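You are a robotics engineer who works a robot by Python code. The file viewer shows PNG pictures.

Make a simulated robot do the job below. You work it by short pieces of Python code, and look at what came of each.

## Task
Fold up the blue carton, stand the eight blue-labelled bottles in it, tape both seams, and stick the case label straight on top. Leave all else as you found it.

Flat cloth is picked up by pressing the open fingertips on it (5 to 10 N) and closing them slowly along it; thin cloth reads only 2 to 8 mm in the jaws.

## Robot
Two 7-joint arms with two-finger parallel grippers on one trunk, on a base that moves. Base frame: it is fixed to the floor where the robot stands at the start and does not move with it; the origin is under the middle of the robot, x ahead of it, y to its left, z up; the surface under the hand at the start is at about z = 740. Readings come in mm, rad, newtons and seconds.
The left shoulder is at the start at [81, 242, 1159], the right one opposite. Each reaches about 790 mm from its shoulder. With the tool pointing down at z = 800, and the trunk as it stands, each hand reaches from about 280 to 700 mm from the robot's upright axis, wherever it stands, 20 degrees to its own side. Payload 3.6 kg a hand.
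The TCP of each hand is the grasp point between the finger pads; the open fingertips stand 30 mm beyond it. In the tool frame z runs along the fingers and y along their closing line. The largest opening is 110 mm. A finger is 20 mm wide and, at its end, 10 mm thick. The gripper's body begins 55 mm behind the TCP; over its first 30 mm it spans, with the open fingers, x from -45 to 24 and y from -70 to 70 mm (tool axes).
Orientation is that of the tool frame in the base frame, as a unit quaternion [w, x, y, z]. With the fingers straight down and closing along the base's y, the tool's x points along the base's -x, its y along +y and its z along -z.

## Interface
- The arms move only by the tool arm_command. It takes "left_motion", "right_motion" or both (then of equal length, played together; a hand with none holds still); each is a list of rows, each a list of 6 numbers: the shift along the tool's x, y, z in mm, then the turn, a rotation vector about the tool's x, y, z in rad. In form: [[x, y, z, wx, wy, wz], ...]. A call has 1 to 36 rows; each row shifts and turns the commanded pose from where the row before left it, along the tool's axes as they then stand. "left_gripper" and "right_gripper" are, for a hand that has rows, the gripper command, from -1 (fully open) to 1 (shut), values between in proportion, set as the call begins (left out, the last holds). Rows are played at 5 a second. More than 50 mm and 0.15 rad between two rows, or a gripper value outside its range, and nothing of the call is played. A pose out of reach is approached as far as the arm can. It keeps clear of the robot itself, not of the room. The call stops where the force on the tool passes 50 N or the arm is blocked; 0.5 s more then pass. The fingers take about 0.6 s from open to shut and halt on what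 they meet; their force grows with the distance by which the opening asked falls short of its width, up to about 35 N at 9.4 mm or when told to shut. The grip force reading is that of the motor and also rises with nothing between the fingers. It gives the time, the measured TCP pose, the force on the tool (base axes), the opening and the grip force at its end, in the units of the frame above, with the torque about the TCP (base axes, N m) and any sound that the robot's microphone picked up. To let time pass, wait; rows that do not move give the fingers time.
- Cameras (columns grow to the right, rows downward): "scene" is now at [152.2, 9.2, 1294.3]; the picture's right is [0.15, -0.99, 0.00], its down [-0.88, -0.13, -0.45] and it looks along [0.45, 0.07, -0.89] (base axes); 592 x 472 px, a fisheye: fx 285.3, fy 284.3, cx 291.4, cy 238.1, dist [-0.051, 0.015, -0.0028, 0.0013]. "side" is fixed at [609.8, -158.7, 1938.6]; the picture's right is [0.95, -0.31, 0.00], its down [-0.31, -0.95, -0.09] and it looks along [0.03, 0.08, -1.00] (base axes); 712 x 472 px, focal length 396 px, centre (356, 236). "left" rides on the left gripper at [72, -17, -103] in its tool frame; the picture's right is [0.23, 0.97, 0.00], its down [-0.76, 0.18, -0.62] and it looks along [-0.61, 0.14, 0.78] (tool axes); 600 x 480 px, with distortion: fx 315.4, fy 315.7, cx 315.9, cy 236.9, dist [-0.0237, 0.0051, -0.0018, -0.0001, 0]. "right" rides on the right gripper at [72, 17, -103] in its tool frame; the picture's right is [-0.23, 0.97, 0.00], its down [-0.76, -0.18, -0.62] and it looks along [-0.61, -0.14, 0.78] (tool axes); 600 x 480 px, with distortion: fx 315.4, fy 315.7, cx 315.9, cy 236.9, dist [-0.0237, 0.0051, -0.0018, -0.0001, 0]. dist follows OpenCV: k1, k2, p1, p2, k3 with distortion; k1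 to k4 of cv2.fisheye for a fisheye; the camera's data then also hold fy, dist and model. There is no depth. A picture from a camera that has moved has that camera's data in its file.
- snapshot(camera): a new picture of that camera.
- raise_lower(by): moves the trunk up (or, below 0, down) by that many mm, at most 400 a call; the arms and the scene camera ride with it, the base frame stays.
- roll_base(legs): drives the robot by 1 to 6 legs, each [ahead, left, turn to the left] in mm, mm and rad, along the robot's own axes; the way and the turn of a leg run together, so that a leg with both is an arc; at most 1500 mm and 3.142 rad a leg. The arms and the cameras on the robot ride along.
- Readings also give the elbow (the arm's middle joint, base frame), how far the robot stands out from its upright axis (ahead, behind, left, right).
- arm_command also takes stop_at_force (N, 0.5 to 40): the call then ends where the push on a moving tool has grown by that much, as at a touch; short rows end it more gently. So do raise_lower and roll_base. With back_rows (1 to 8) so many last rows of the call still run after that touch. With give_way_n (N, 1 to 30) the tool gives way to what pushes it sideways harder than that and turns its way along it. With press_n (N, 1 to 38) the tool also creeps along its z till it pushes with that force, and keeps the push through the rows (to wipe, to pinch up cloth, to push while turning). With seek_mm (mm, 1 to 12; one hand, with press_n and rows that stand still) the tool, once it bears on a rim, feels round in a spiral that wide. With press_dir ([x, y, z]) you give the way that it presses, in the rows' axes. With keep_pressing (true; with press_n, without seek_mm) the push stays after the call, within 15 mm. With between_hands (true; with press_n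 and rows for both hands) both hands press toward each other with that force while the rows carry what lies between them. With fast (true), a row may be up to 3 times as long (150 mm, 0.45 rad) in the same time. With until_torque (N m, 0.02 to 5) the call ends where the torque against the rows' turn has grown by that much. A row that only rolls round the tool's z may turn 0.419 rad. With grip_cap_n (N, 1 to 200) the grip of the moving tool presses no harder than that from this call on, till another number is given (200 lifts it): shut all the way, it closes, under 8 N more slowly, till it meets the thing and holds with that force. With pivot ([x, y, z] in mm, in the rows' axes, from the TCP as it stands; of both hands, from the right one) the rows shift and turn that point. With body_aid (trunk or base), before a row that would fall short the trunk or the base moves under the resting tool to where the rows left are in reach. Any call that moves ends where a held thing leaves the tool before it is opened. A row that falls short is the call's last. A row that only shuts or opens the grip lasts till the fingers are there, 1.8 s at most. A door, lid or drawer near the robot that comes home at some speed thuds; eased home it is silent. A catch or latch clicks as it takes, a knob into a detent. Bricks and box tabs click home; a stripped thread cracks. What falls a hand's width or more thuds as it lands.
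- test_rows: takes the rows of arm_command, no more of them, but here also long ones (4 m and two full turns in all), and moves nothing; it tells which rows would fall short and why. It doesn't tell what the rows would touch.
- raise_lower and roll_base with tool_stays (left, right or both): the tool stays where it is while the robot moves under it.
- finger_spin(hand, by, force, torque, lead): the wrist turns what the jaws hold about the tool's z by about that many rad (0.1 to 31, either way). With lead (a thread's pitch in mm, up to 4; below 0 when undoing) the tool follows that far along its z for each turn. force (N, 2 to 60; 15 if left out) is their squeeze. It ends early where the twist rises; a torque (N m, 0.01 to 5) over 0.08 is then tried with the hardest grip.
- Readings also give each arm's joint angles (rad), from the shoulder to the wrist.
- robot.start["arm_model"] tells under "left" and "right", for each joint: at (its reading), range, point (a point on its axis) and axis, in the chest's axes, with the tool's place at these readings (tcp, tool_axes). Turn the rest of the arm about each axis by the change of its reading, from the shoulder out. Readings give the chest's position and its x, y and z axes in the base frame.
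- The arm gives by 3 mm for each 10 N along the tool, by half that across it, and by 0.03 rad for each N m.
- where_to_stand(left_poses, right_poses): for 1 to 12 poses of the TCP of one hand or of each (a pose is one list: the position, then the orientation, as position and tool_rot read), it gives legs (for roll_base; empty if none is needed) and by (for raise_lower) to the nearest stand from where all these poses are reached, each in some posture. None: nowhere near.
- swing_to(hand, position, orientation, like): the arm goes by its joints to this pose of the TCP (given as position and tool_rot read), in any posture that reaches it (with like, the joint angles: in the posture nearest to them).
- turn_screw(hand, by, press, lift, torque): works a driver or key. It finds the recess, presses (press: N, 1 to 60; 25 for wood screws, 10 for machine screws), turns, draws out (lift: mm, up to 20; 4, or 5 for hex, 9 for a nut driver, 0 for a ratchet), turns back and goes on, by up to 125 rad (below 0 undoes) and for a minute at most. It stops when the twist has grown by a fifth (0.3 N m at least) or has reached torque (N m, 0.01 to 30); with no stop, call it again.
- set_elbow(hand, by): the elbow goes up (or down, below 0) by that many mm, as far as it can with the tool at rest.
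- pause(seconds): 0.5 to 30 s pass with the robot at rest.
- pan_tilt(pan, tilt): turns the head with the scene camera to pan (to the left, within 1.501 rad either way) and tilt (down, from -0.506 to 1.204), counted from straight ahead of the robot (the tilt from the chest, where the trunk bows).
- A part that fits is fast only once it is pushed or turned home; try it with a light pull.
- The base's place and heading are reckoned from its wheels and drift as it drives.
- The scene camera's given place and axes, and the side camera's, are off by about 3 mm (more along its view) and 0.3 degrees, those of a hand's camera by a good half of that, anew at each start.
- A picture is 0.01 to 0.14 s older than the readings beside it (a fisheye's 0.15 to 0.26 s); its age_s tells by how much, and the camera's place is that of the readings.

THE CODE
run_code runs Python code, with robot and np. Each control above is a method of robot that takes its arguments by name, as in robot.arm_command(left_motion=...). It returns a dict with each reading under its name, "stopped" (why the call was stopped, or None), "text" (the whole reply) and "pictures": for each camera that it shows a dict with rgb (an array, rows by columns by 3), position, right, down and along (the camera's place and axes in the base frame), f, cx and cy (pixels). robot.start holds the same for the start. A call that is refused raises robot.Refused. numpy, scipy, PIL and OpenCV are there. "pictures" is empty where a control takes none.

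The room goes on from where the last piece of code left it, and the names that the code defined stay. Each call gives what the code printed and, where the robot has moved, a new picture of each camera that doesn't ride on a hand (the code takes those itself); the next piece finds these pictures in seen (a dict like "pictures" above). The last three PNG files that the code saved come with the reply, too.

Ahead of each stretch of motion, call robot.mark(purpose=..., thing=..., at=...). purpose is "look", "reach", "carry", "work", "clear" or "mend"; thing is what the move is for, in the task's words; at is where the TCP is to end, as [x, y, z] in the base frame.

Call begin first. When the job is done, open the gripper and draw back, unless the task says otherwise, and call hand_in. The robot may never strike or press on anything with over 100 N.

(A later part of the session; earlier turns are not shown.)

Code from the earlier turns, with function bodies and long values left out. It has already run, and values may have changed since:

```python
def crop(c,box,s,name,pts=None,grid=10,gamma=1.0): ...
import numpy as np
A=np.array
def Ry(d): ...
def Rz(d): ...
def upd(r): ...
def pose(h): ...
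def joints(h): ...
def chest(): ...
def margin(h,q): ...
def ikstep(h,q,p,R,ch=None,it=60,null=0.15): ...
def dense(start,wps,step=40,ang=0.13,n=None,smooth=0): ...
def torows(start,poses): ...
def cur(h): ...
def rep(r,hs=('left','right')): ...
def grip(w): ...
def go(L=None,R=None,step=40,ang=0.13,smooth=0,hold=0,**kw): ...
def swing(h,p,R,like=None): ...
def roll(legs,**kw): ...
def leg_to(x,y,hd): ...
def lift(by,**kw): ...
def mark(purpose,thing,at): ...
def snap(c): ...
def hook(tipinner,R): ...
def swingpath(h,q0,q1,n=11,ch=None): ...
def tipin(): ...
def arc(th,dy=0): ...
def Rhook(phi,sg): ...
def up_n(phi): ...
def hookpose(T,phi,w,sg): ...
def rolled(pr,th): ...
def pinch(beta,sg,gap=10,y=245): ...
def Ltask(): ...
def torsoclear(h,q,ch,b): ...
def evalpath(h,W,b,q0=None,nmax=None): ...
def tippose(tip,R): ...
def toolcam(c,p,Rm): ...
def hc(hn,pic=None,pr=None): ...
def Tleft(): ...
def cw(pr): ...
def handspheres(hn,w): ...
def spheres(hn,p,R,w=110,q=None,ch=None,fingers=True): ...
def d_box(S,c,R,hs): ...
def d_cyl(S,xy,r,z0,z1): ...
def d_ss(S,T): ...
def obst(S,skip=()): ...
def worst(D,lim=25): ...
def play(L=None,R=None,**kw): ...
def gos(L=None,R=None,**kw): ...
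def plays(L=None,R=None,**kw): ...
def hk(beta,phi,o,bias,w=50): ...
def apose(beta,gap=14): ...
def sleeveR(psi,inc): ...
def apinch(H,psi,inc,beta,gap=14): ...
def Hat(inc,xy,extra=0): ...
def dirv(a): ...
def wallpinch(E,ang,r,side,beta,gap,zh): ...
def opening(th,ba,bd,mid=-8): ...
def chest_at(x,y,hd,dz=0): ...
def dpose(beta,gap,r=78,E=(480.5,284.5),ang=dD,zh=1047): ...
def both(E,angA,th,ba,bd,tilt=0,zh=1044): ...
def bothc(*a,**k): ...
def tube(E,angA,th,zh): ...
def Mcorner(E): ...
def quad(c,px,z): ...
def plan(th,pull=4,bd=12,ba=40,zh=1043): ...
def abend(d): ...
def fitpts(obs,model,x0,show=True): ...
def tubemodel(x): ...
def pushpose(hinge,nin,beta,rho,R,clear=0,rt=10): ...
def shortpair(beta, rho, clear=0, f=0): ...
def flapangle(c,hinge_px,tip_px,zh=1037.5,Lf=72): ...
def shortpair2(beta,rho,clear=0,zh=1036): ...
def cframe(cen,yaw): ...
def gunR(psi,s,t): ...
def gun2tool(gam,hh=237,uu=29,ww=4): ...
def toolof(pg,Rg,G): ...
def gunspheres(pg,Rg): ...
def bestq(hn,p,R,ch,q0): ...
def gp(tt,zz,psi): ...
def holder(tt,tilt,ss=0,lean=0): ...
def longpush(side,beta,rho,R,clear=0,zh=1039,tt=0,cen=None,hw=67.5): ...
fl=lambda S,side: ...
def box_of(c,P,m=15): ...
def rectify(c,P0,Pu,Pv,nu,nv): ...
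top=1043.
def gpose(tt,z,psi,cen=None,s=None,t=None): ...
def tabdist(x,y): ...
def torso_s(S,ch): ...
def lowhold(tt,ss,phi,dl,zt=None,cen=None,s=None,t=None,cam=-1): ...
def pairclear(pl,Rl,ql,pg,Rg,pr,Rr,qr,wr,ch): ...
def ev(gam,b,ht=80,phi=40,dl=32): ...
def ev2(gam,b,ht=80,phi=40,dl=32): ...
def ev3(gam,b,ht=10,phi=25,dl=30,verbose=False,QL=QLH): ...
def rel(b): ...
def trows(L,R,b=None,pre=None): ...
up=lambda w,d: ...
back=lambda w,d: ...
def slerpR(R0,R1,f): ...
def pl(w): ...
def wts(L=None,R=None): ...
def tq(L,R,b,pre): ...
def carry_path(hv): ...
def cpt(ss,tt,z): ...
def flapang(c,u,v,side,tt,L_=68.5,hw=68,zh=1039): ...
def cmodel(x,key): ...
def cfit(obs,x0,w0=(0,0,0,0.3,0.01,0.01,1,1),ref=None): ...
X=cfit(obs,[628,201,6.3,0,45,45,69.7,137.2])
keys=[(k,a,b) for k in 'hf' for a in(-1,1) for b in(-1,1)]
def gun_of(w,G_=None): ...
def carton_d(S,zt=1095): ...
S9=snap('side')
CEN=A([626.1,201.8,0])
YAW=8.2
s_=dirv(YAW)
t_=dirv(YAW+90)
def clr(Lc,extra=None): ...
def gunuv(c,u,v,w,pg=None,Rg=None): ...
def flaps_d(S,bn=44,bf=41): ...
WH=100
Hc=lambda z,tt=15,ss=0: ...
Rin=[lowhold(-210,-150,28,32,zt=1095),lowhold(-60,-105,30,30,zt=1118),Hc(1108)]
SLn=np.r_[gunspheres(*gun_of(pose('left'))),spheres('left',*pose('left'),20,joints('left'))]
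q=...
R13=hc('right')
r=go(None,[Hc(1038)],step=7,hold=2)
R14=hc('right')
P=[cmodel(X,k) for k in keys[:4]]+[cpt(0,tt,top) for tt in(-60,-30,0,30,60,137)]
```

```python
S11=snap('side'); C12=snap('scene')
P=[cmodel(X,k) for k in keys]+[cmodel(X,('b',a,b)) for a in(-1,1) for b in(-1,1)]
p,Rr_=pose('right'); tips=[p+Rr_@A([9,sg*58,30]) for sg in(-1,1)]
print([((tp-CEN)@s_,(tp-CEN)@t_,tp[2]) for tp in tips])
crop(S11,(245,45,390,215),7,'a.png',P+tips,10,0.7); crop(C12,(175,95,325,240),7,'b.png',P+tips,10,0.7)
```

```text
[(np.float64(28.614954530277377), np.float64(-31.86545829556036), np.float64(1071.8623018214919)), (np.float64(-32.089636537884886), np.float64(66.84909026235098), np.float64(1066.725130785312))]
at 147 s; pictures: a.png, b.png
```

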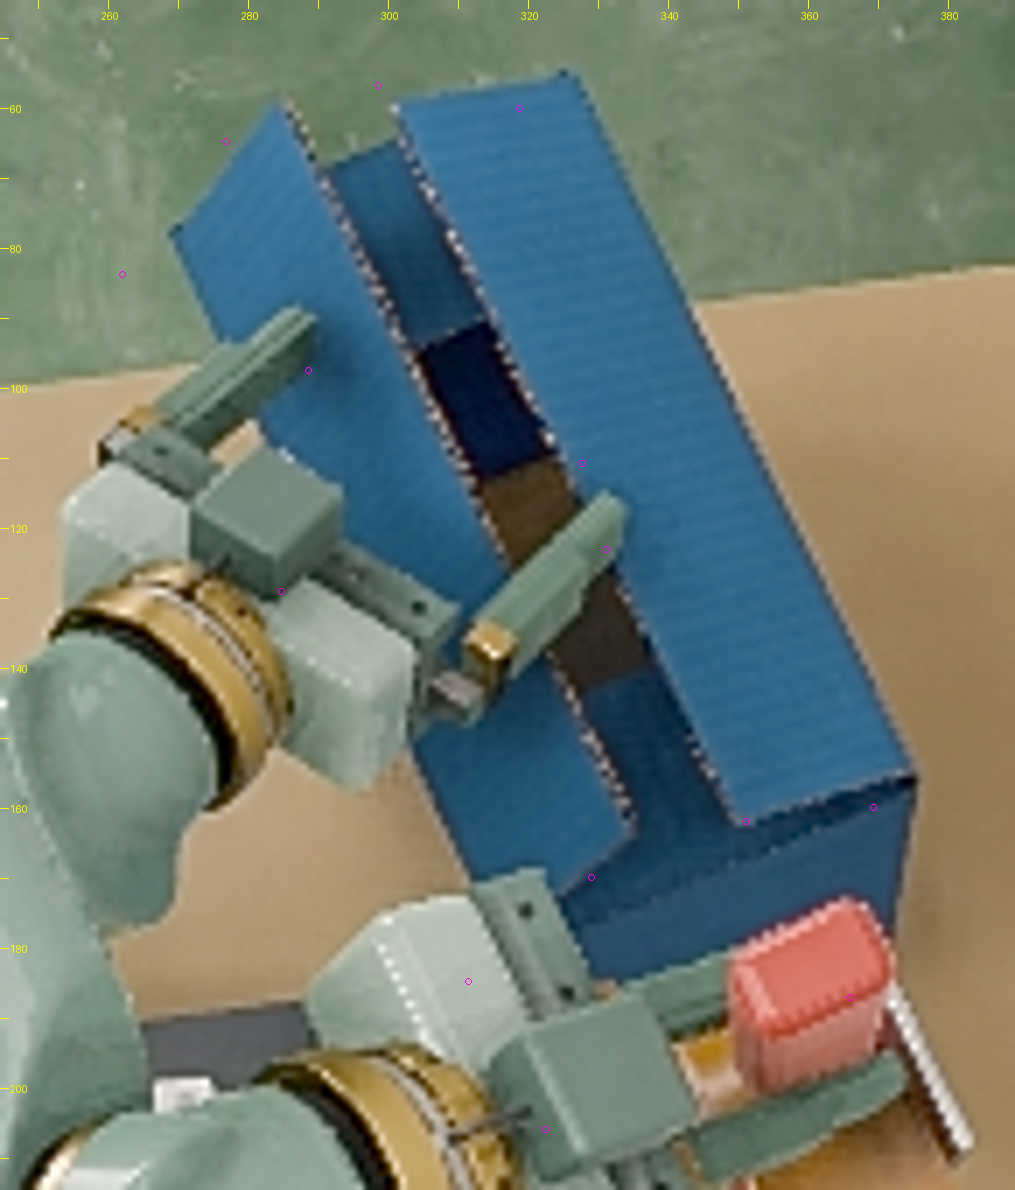

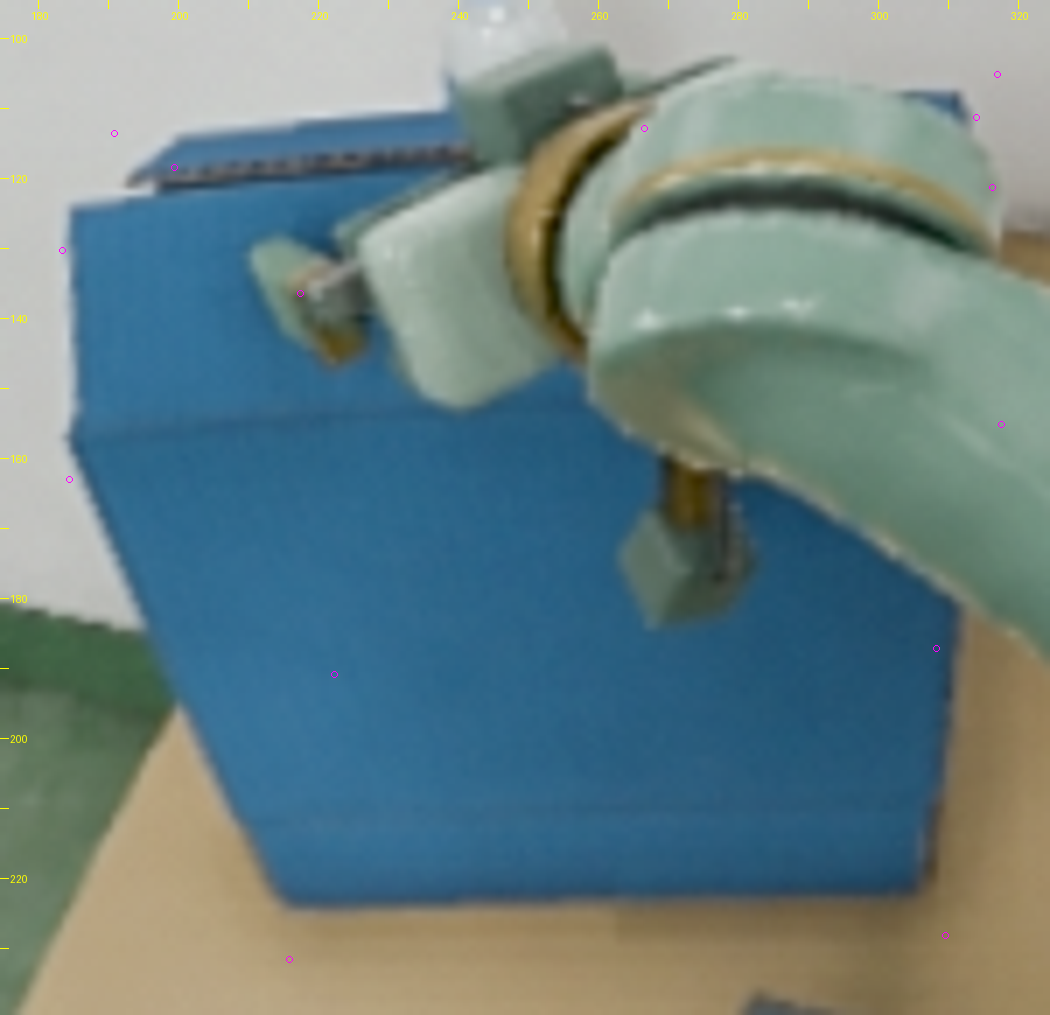

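```python
mark('mend','long bottom flaps of the carton',lowhold(20,6,37,33,zt=1102)[0])
r=gos(None,[lowhold(17,0,32,31,zt=1088),lowhold(20,6,37,33,zt=1102)],step=10,smooth=5)
S12=snap('side'); C13=snap('scene'); R15=hc('right')
crop(S12,(245,45,390,215),7,'a.png',P,10,0.7); crop(C13,(175,95,325,240),7,'b.png',P,10,0.7)
crop(R15,(0,0,600,330),2.3,'c.png',P,20,0.7)
```

```text
test 4 rows: every row is in reach
t 148.2 stopped: None right joints allow a turn about the tool's z of: [1.047, -1.571] stops so far: 1, the hardest at 52 N
  right [616.1, 207.3, 1124.0] F [-0.1, -0.3, -0.1] T [-0.01, -0.01, -0.01] open 104.8 0.1 q [ 0.93 -0.08 -0.97  1.49  0.77 -1.24  0.68]
   err right [ 1.19 -0.78 -1.89] 0.014
at 148 s; pictures: scene, side, a.png, b.png, c.png
```

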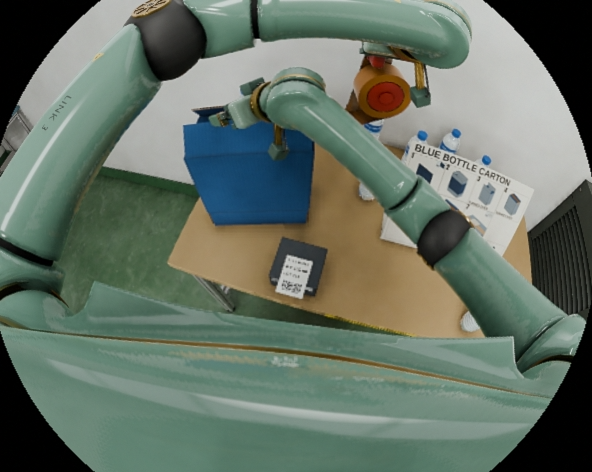

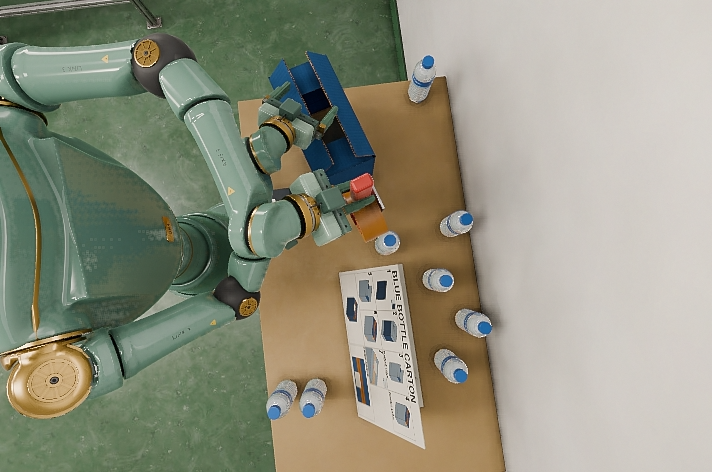

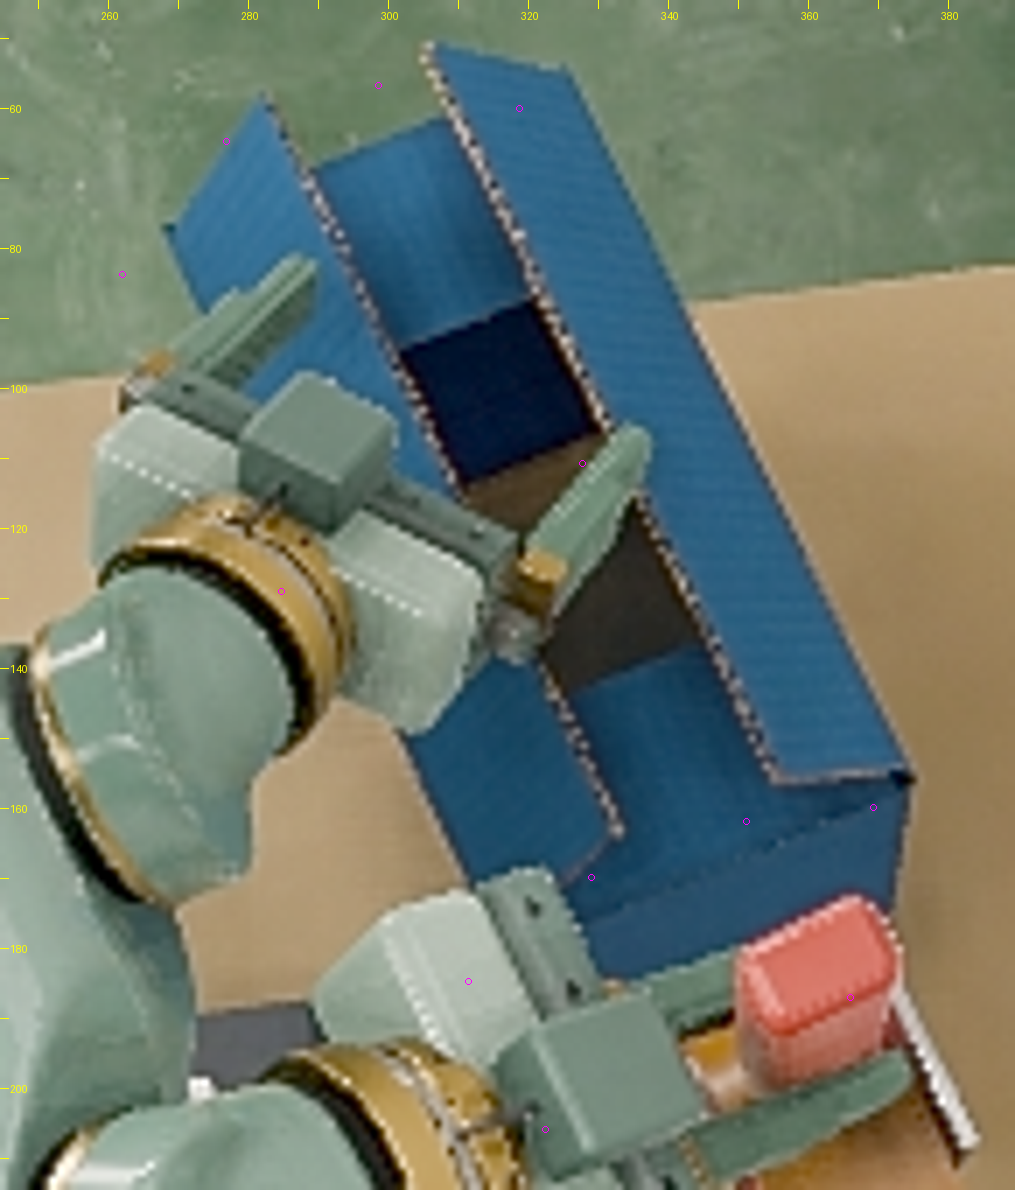

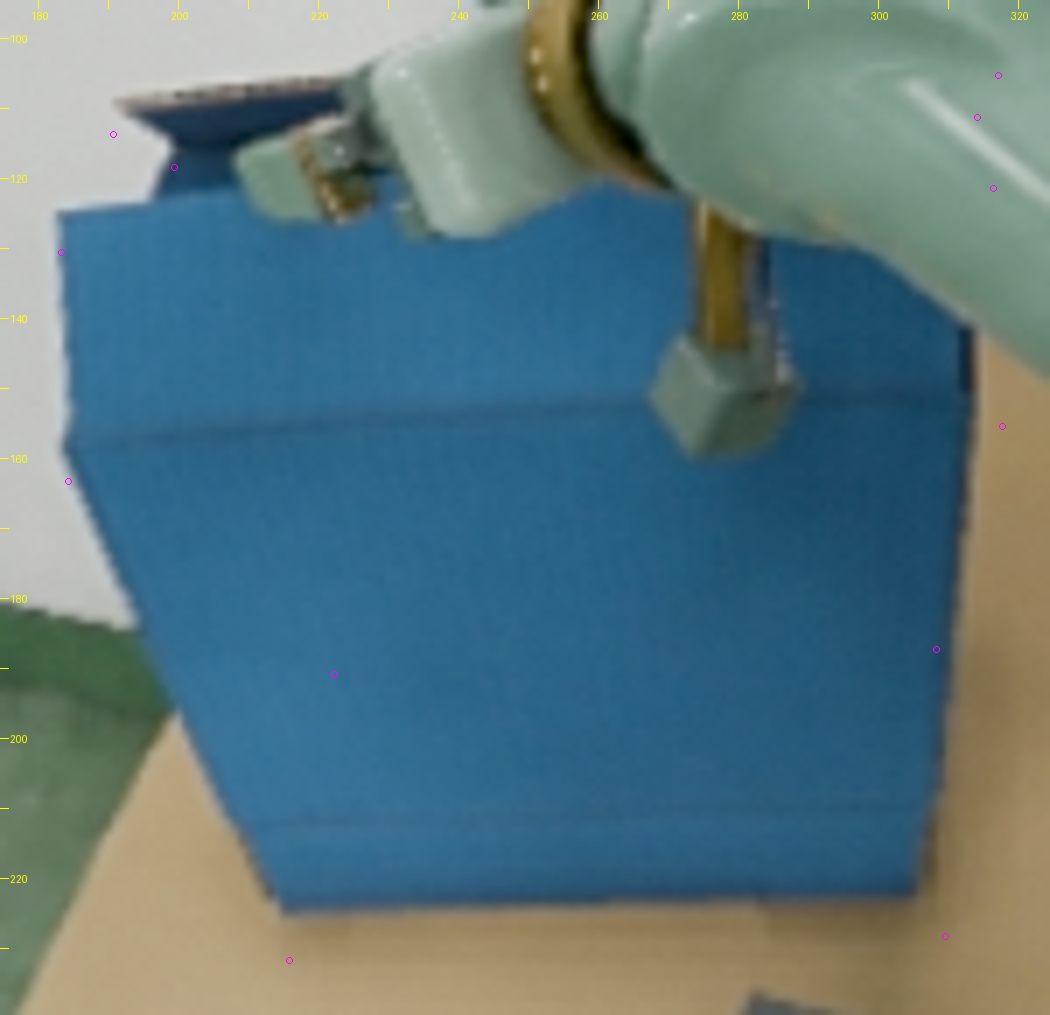

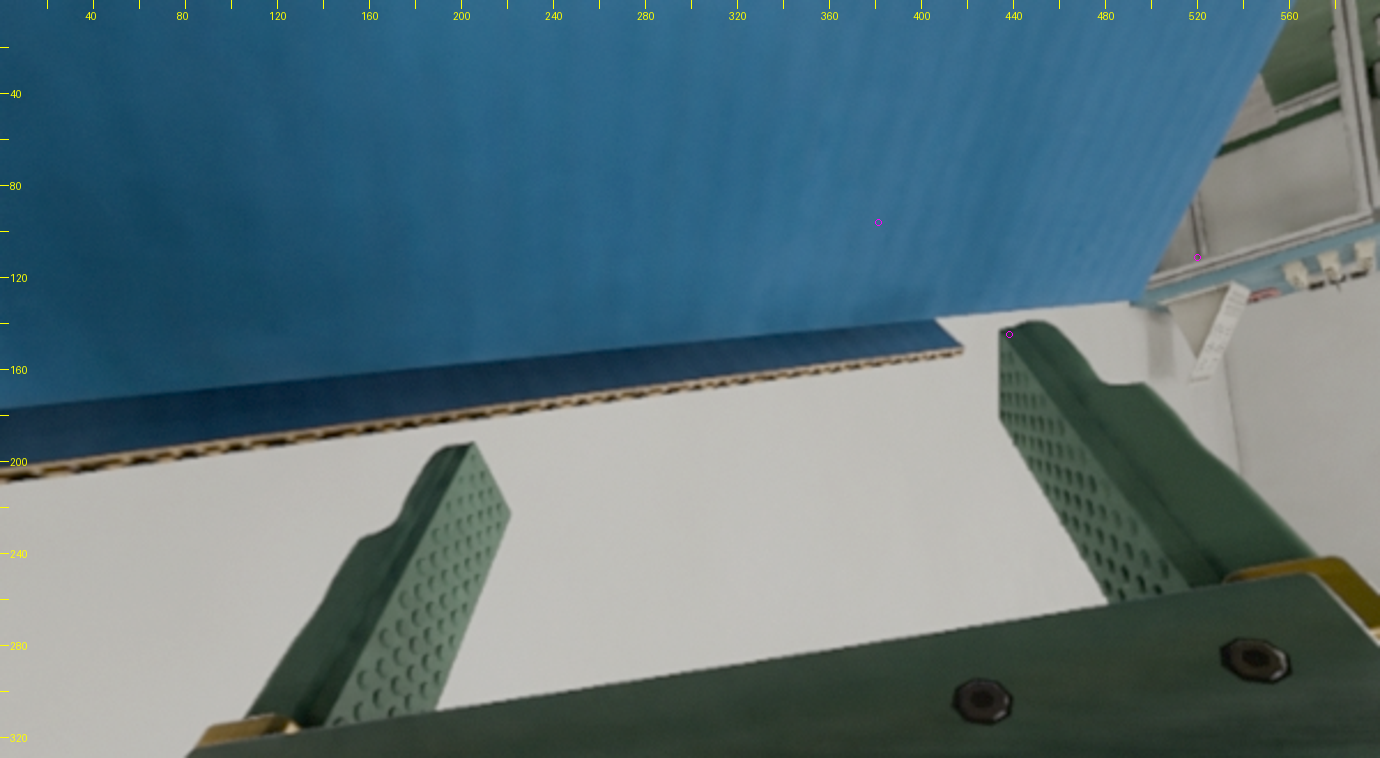

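```python
CEN=A([639.7,204.7,0]); YAW=7.8; s_=dirv(YAW); t_=dirv(YAW+90)
def closepose(beta,w,rho=55,tc=20,dl=33,dz=0,bias=1.5,zh=1039,**kw):
    b=np.radians(beta); ss=67.5-rho*np.sin(b)+3*np.cos(b); z=zh+rho*np.cos(b)+3*np.sin(b)
    phi=np.degrees(np.arcsin(2*ss/(w+10)))
    return lowhold(tc,bias,phi,dl,zt=z+dz,**kw)
seg1=[closepose(43,90,dz=12),closepose(43,90,dz=4)]+[closepose(b,90) for b in(45,50,55,59)]
seg2=[closepose(b,80) for b in(63,68,73,77)]
seg3=[closepose(b,75) for b in(81,86,90)]+[closepose(90,75,dz=-4),closepose(90,75,dz=-7)]
SLn=np.r_[gunspheres(*gun_of(pose('left'))),spheres('left',*pose('left'),20,joints('left'))]
q=joints('right')
for w in [seg1[0],seg1[-1],seg3[-1]]:
    q,ep,er=ikstep('right',q,*w); print(q,'left %.0f'%d_ss(spheres('right',*w,90,q),SLn))
r=play(None,seg1+seg2+seg3,test=True); assert 'every row' in r['text']
mark('work','long bottom flaps of the carton',seg3[-1][0])
r=play(None,seg1,rg=grip(90),stop_at_force=20)
S13=snap('side')
Xn=X.copy(); Xn[:3]=[639.7,204.7,7.8]; P=[cmodel(Xn,k) for k in keys]
crop(S13,(245,45,390,215),7,'a.png',P,10,0.7)
```

```text
[ 0.99 -0.05 -1.03  1.42  0.84 -1.13  0.61] left 42
[ 0.94 -0.12 -1.08  1.41  0.54 -1.24  0.98] left 71
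[ 0.89 -0.17 -1.15  1.32  0.35 -1.27  1.19] left 100
test 15 rows: every row is in reach
t 150.3 stopped: None right joints allow a turn about the tool's z of: [0.524, -2.094] stops so far: 1, the hardest at 52 N
  right [621.0, 214.7, 1093.4] F [0.7, 0.7, 5.3] T [0.02, -0.1, 0.12] open 89.8 0.0 q [ 0.85 -0.17 -0.97  1.41  0.49 -1.26  0.87]
   err right [-0.63  1.24 -0.39] 0.015
at 150 s; pictures: scene, side, a.png
```

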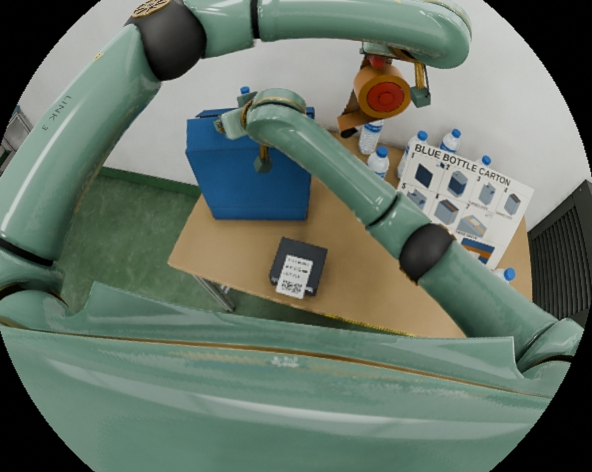

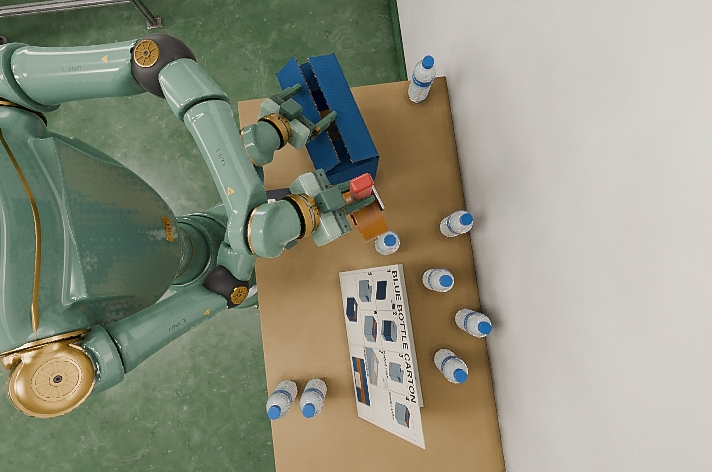

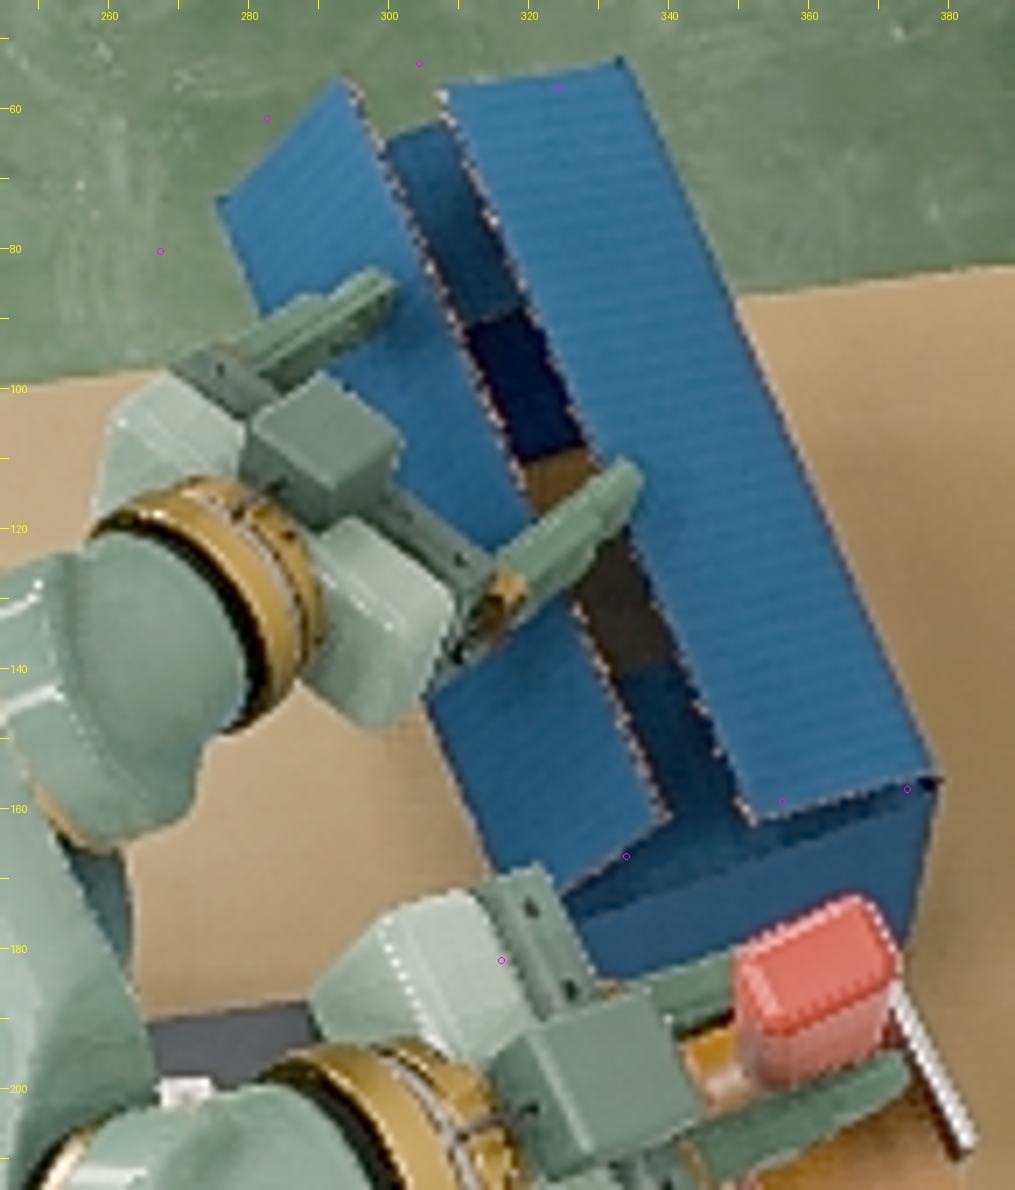

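```python
def sc(c):
    d=dict(c); d['cx']=c['cx']+0.6; d['cy']=c['cy']-2.8; return d
c=sc(S9)
X9=cfit([(c,('h',1,-1),370,158),(c,('h',1,1),320,57),(c,('h',-1,1),262.3,81),(c,('h',-1,-1),311.5,182),(c,('f',1,-1),350.5,159),(c,('f',-1,-1),327.7,166.5),(c,('f',1,1),299.3,54),(c,('f',-1,1),276.7,61.5)],X,w0=(0,0,0,0.05,0.01,0.01,0.05,0.05))
c=sc(S13)
X13=cfit([(c,('h',1,-1),378.7,155.5),(c,('h',1,1),333.5,53),(c,('h',-1,1),275.5,73),(c,('f',1,-1),352,162),(c,('f',-1,-1),340,161.5),(c,('f',1,1),307.5,57),(c,('f',-1,1),293.5,55.5)],X9,w0=(0,0,0,0.1,0.01,0.01,2,2))
CEN=A([X13[0],X13[1],0]); YAW=X13[2]; s_=dirv(YAW); t_=dirv(YAW+90)
def tipsof(w,op):
    p,Rm=w; out=[p+Rm@A([9,sg*(op/2+5),30]) for sg in(1,-1)]
    return A([[(tp-CEN)@s_,(tp-CEN)@t_,tp[2]] for tp in out])
print(tipsof(pose('right'),90),tipsof(cur('right'),90))
```

```text
[625.9 202.1   7.8  -2.7  42.2  41.3  73.4 134.7]
[[-0.4 -0.1  0.2 -0.4  0.5  0.2 -0.  -0.1]
 [-0.8  0.2 -0.5 -0.3  0.4  0.6  0.2  0.1]]
[653.2 205.7   5.   -3.2  51.4  66.3  73.3 134.7]
[[-0.4  0.1 -0.4  0.7 -0.4 -0.   0.4]
 [-0.4 -0.1 -0.   0.1  0.4  0.3 -0.2]]
[[ -37.67   65.62 1070.21]
 [  10.22  -22.15 1068.73]] [[ -37.08   64.03 1069.9 ]
 [  11.06  -23.63 1069.9 ]]
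at 150 s; pictures: none, as the robot has not moved
```

```python
def closepose(beta,w,rho=46,tc=30,dl=33,dz=0,bias=1.5,zh=1039,hw=70.5,**kw):
    b=np.radians(beta); ss=hw-rho*np.sin(b)+3*np.cos(b); z=zh+rho*np.cos(b)+3*np.sin(b)
    phi=np.degrees(np.arcsin(2*ss/(w+10)))
    return lowhold(tc,bias,phi,dl,zt=z+dz,**kw)
WS=(104,95,88)
seg1=[closepose(42,WS[0],dz=14),closepose(42,WS[0],dz=6)]+[closepose(b,WS[0]) for b in(43,49,55,60)]
seg2=[closepose(b,WS[1]) for b in(65,70,75)]
seg3=[closepose(b,WS[2]) for b in(80,85,90)]+[closepose(90,WS[2],dz=-4),closepose(90,WS[2],dz=-7)]
liftw=[(cur('right')[0]+[0,0,18]+3*s_,cur('right')[1]),(cur('right')[0]+[0,0,36]+6*s_,cur('right')[1]),closepose(42,WS[0],dz=28)]
q=joints('right')
for w,op in zip(liftw+[seg1[0],seg1[-1],seg3[-1]],[90,90,104,104,104,88]):
    q,ep,er=ikstep('right',q,*w); print(q,'left %.0f'%d_ss(spheres('right',*w,op,q),SLn),tipsof(w,op).round().tolist())
r=play(None,liftw+seg1+seg2+seg3,test=True)
```

```text
[ 0.93 -0.14 -1.02  1.42  0.56 -1.29  0.93] left 54 [[-34.0, 64.0, 1088.0], [14.0, -24.0, 1088.0]]
[ 1.   -0.13 -1.05  1.42  0.62 -1.31  0.98] left 38 [[-31.0, 64.0, 1106.0], [17.0, -24.0, 1106.0]]
[ 1.14 -0.03 -1.15  1.3   1.01 -0.98  0.52] left 16 [[-40.0, 69.0, 1103.0], [43.0, -9.0, 1103.0]]
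[ 1.14 -0.03 -1.18  1.28  0.99 -0.93  0.51] left 21 [[-40.0, 69.0, 1089.0], [43.0, -9.0, 1089.0]]
[ 1.07 -0.08 -1.21  1.3   0.66 -1.05  0.91] left 55 [[-31.0, 77.0, 1065.0], [34.0, -17.0, 1065.0]]
[ 1.02 -0.11 -1.24  1.25  0.53 -1.03  1.03] left 77 [[-23.0, 72.0, 1035.0], [26.0, -12.0, 1035.0]]
test 17 rows: every row is in reach
at 150 s; pictures: scene, side
```

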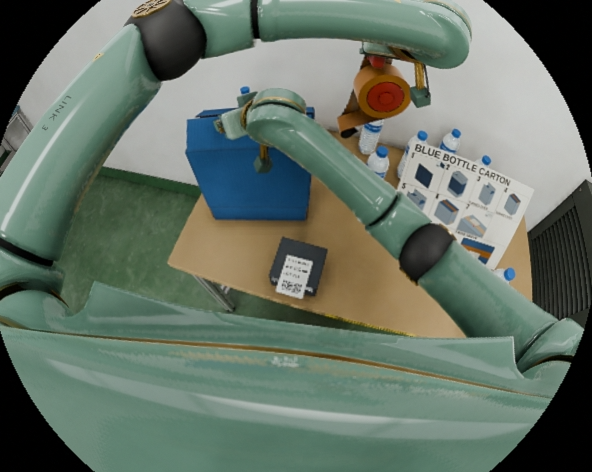

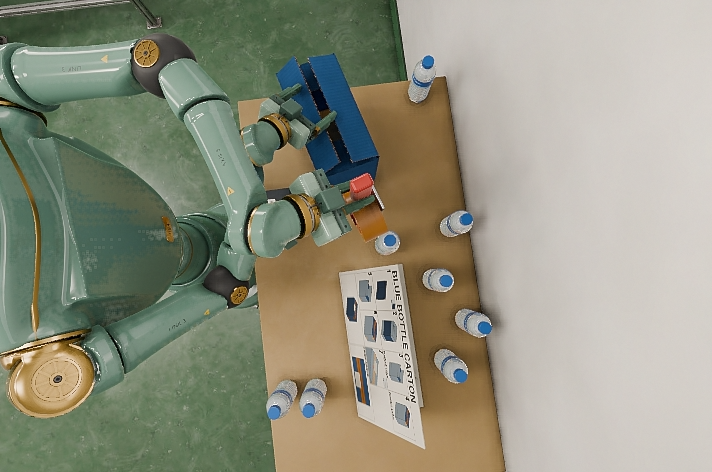

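```python
mark('mend','long bottom flaps of the carton',closepose(42,WS[0],dz=14)[0])
Pp=dense(cur('right'),[liftw[0],(cur('right')[0]+[0,0,31]+6*s_,cur('right')[1]),closepose(42,WS[0],dz=25),closepose(42,WS[0],dz=18)],step=12,ang=0.1)
r=plays(None,Pp,rg=grip(WS[0]))
S14=snap('side'); R16=hc('right')
P=[cmodel(X13,k) for k in keys]
p,Rr_=pose('right'); tips=[p+Rr_@A([9,sg*57,30]) for sg in(-1,1)]
crop(sc(S14),(250,40,395,215),7,'a.png',P+tips,10,0.7)
crop(R16,(0,0,600,330),2.3,'b.png',P+tips,20,0.7)
```

```text
test 7 rows: every row is in reach
t 152.0 stopped: None right joints allow a turn about the tool's z of: [1.396, -1.571] stops so far: 1, the hardest at 52 N
  right [640.3, 218.4, 1114.5] F [0.3, -0.2, -0.1] T [0.04, 0.02, 0.05] open 104.0 0.0 q [ 1.   -0.1  -0.96  1.29  0.93 -1.06  0.4 ]
   err right [ 0.59 -1.3  -2.58] 0.021
at 152 s; pictures: scene, side, a.png, b.png
```

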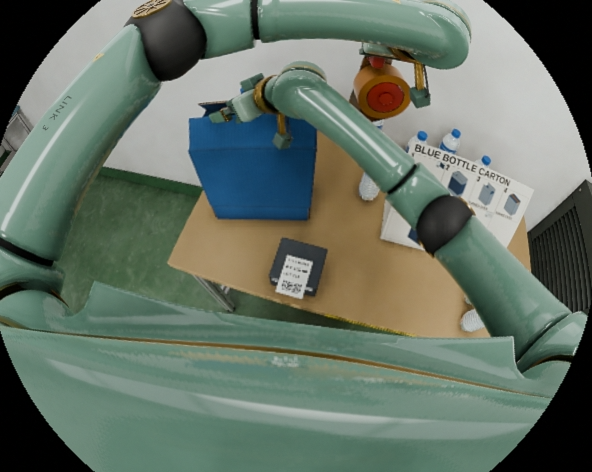

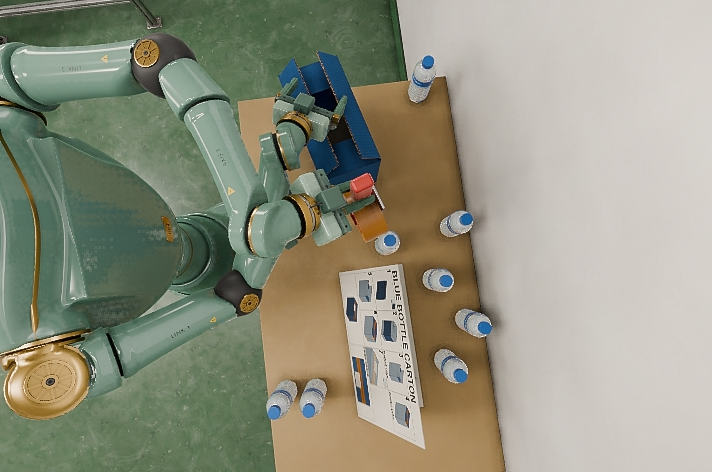

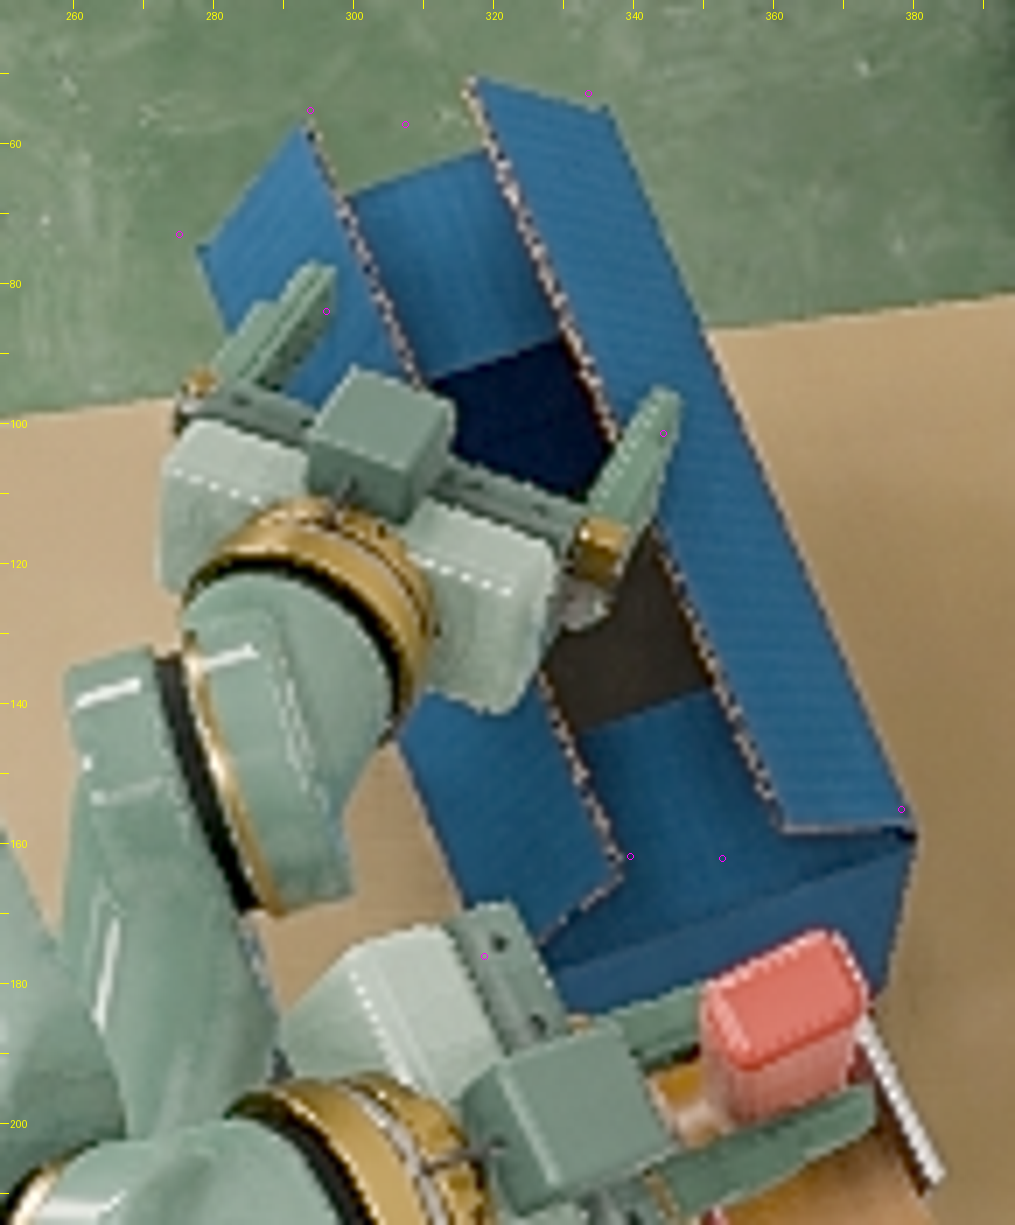

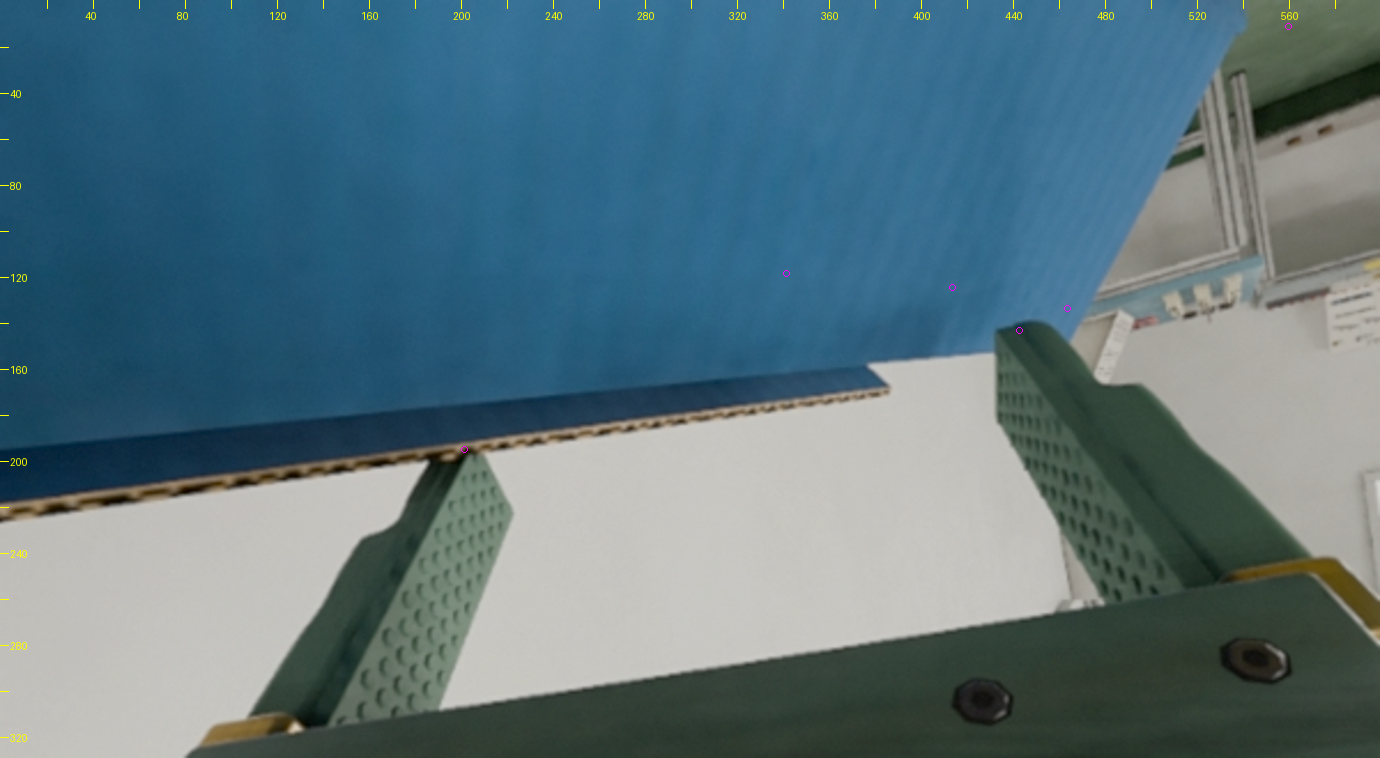

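```python
def sidefit(c,pts,X0):
    c=sc(c); global CEN,YAW,s_,t_
    Xf=cfit([(c,k,u,v) for k,(u,v) in pts.items()],X0,w0=(0,0,0,0.1,0.01,0.01,2,2))
    CEN=A([Xf[0],Xf[1],0]); YAW=Xf[2]; s_=dirv(YAW); t_=dirv(YAW+90); return Xf
X14=sidefit(S14,{('h',1,-1):(380.3,158.5),('h',1,1):(336.3,54.5),('h',-1,1):(277.5,75),('f',1,-1):(361,158),('f',-1,-1):(338,164.5),('f',1,1):(316.7,50.5),('f',-1,1):(293,57.5)},X13)
print(tipsof(pose('right'),104))
kw=dict(tc=33,bias=0)
seg1=[closepose(42,WS[0],dz=9,**kw)]+[closepose(b,WS[0],**kw) for b in(41,48,54,60)]
mark('work','long bottom flaps of the carton',closepose(90,WS[2],dz=-7,**kw)[0])
r=plays(None,seg1,stop_at_force=20)
S15=snap('side')
P=[cmodel(X14,k) for k in keys]
p,Rr_=pose('right'); tips=[p+Rr_@A([9,sg*57,30]) for sg in(-1,1)]
crop(sc(S15),(250,40,395,215),7,'a.png',P+tips,10,0.7)
```

```text
[656.  199.1   4.3  -2.6  42.5  40.5  73.4 134.6]
[[-0.5 -0.   0.2  0.6 -0.1 -0.4  0.2]
 [-0.8  0.4 -0.1  0.5  0.6 -0.  -0.6]]
[[ -42.88   74.24 1091.77]
 [  41.29   -2.62 1089.63]]
test 5 rows: every row is in reach
t 153.7 stopped: None right joints allow a turn about the tool's z of: [0.698, -1.92] stops so far: 1, the hardest at 52 N
  right [636.9, 218.8, 1088.6] F [-0.1, -0.5, 4.5] T [0.07, -0.04, 0.29] open 104.0 0.1 q [ 0.89 -0.17 -0.95  1.31  0.58 -1.13  0.7 ]
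   err right [-0.79 -0.5   0.11] 0.015
at 154 s; pictures: scene, side, a.png
```

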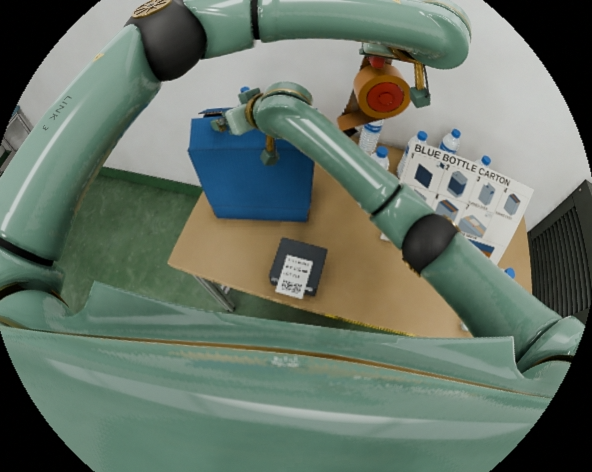

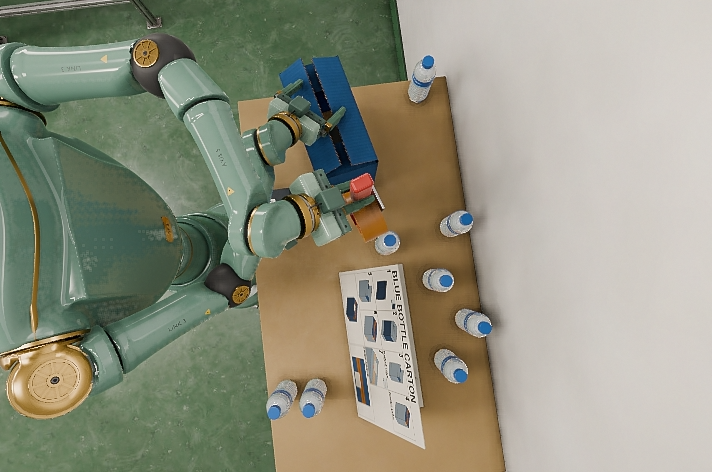

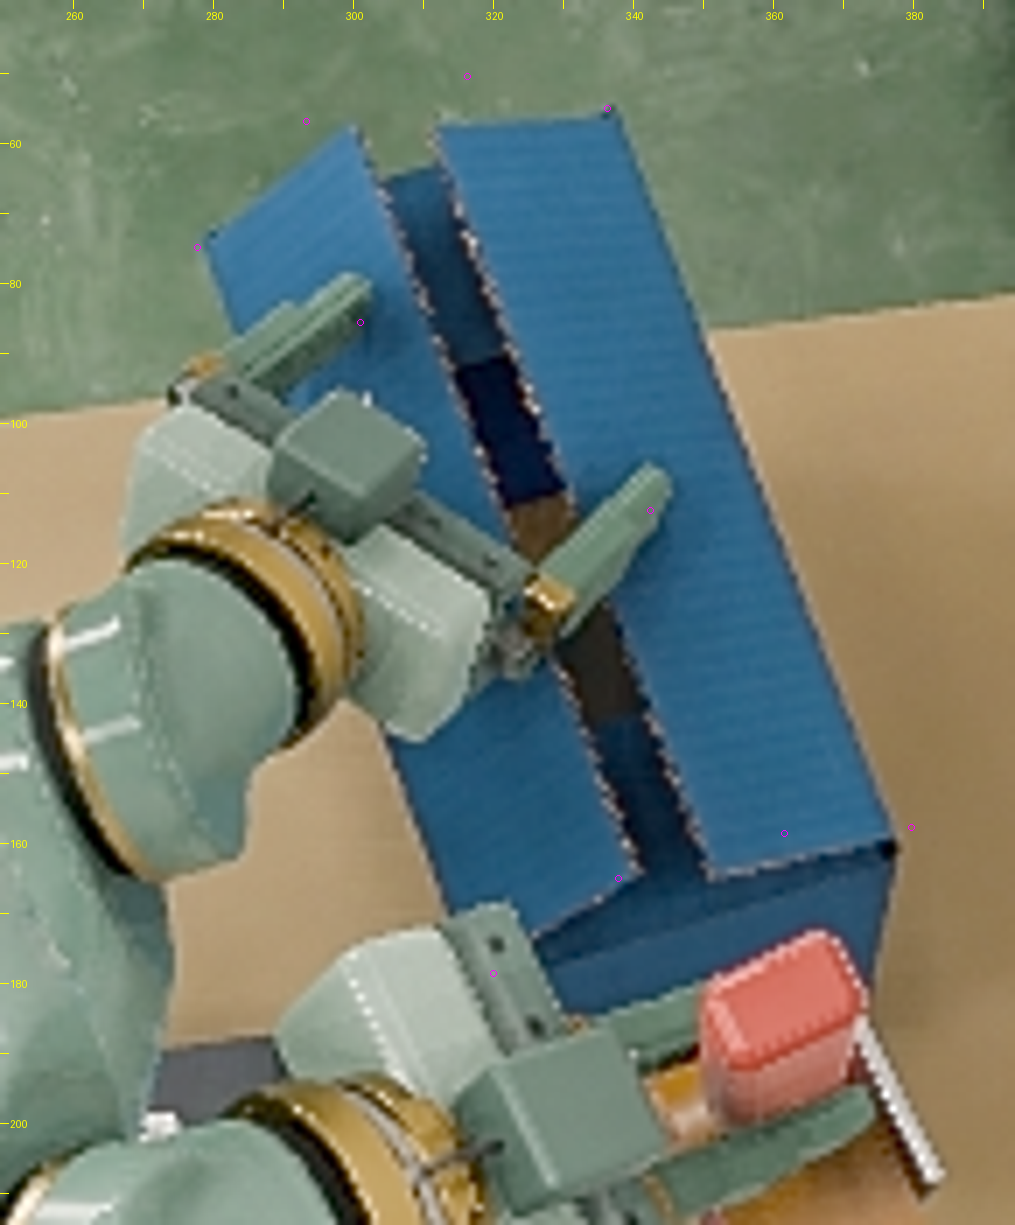

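```python
seg2=[closepose(b,WS[1],**kw) for b in(65,70,75)]
seg3=[closepose(b,WS[2],**kw) for b in(80,85,90)]+[closepose(90,WS[2],dz=-4,**kw),closepose(90,WS[2],dz=-7,**kw)]
r=play(None,seg2,rg=grip(WS[1]),stop_at_force=20)
assert not r['stopped']
r=play(None,seg3+[seg3[-1]]*2,rg=grip(WS[2]),stop_at_force=22)
S16=snap('side'); R17=hc('right'); C14=snap('scene')
p,Rr_=pose('right'); tips=[p+Rr_@A([9,sg*49,30]) for sg in(-1,1)]
crop(sc(S16),(250,40,395,215),7,'a.png',P+tips,10,0.7)
crop(R17,(0,0,600,330),2.3,'b.png',P+tips,20,0.7); print(tipsof(pose('right'),88))
```

```text
t 154.7 stopped: None right joints allow a turn about the tool's z of: [0.524, -2.269] stops so far: 1, the hardest at 52 N
  right [636.8, 218.2, 1078.9] F [0.0, -2.5, 9.6] T [0.09, -0.16, 0.17] open 94.9 0.0 q [ 0.85 -0.2  -0.95  1.3   0.47 -1.14  0.78]
   err right [-0.13 -2.12  1.21] 0.015
t 156.3 stopped: None left_mean force: [0.03, 0.28, -3.73] right_mean force: [-0.63, 0.02, 14.01] right joints allow a turn about the tool's z of: [0.524, -2.443] stops so far: 1, the hardest at 52 N
  right [635.8, 221.2, 1063.6] F [0.2, -0.2, 15.3] T [0.17, -0.23, 0.05] open 88.0 0.1 q [ 0.83 -0.2  -0.96  1.27  0.41 -1.08  0.79]
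   err right [-0.98  0.66  4.71] 0.024
[[ -25.03   76.74 1040.9 ]
 [  23.55   -8.36 1039.2 ]]
at 156 s; pictures: scene, side, a.png, b.png
```

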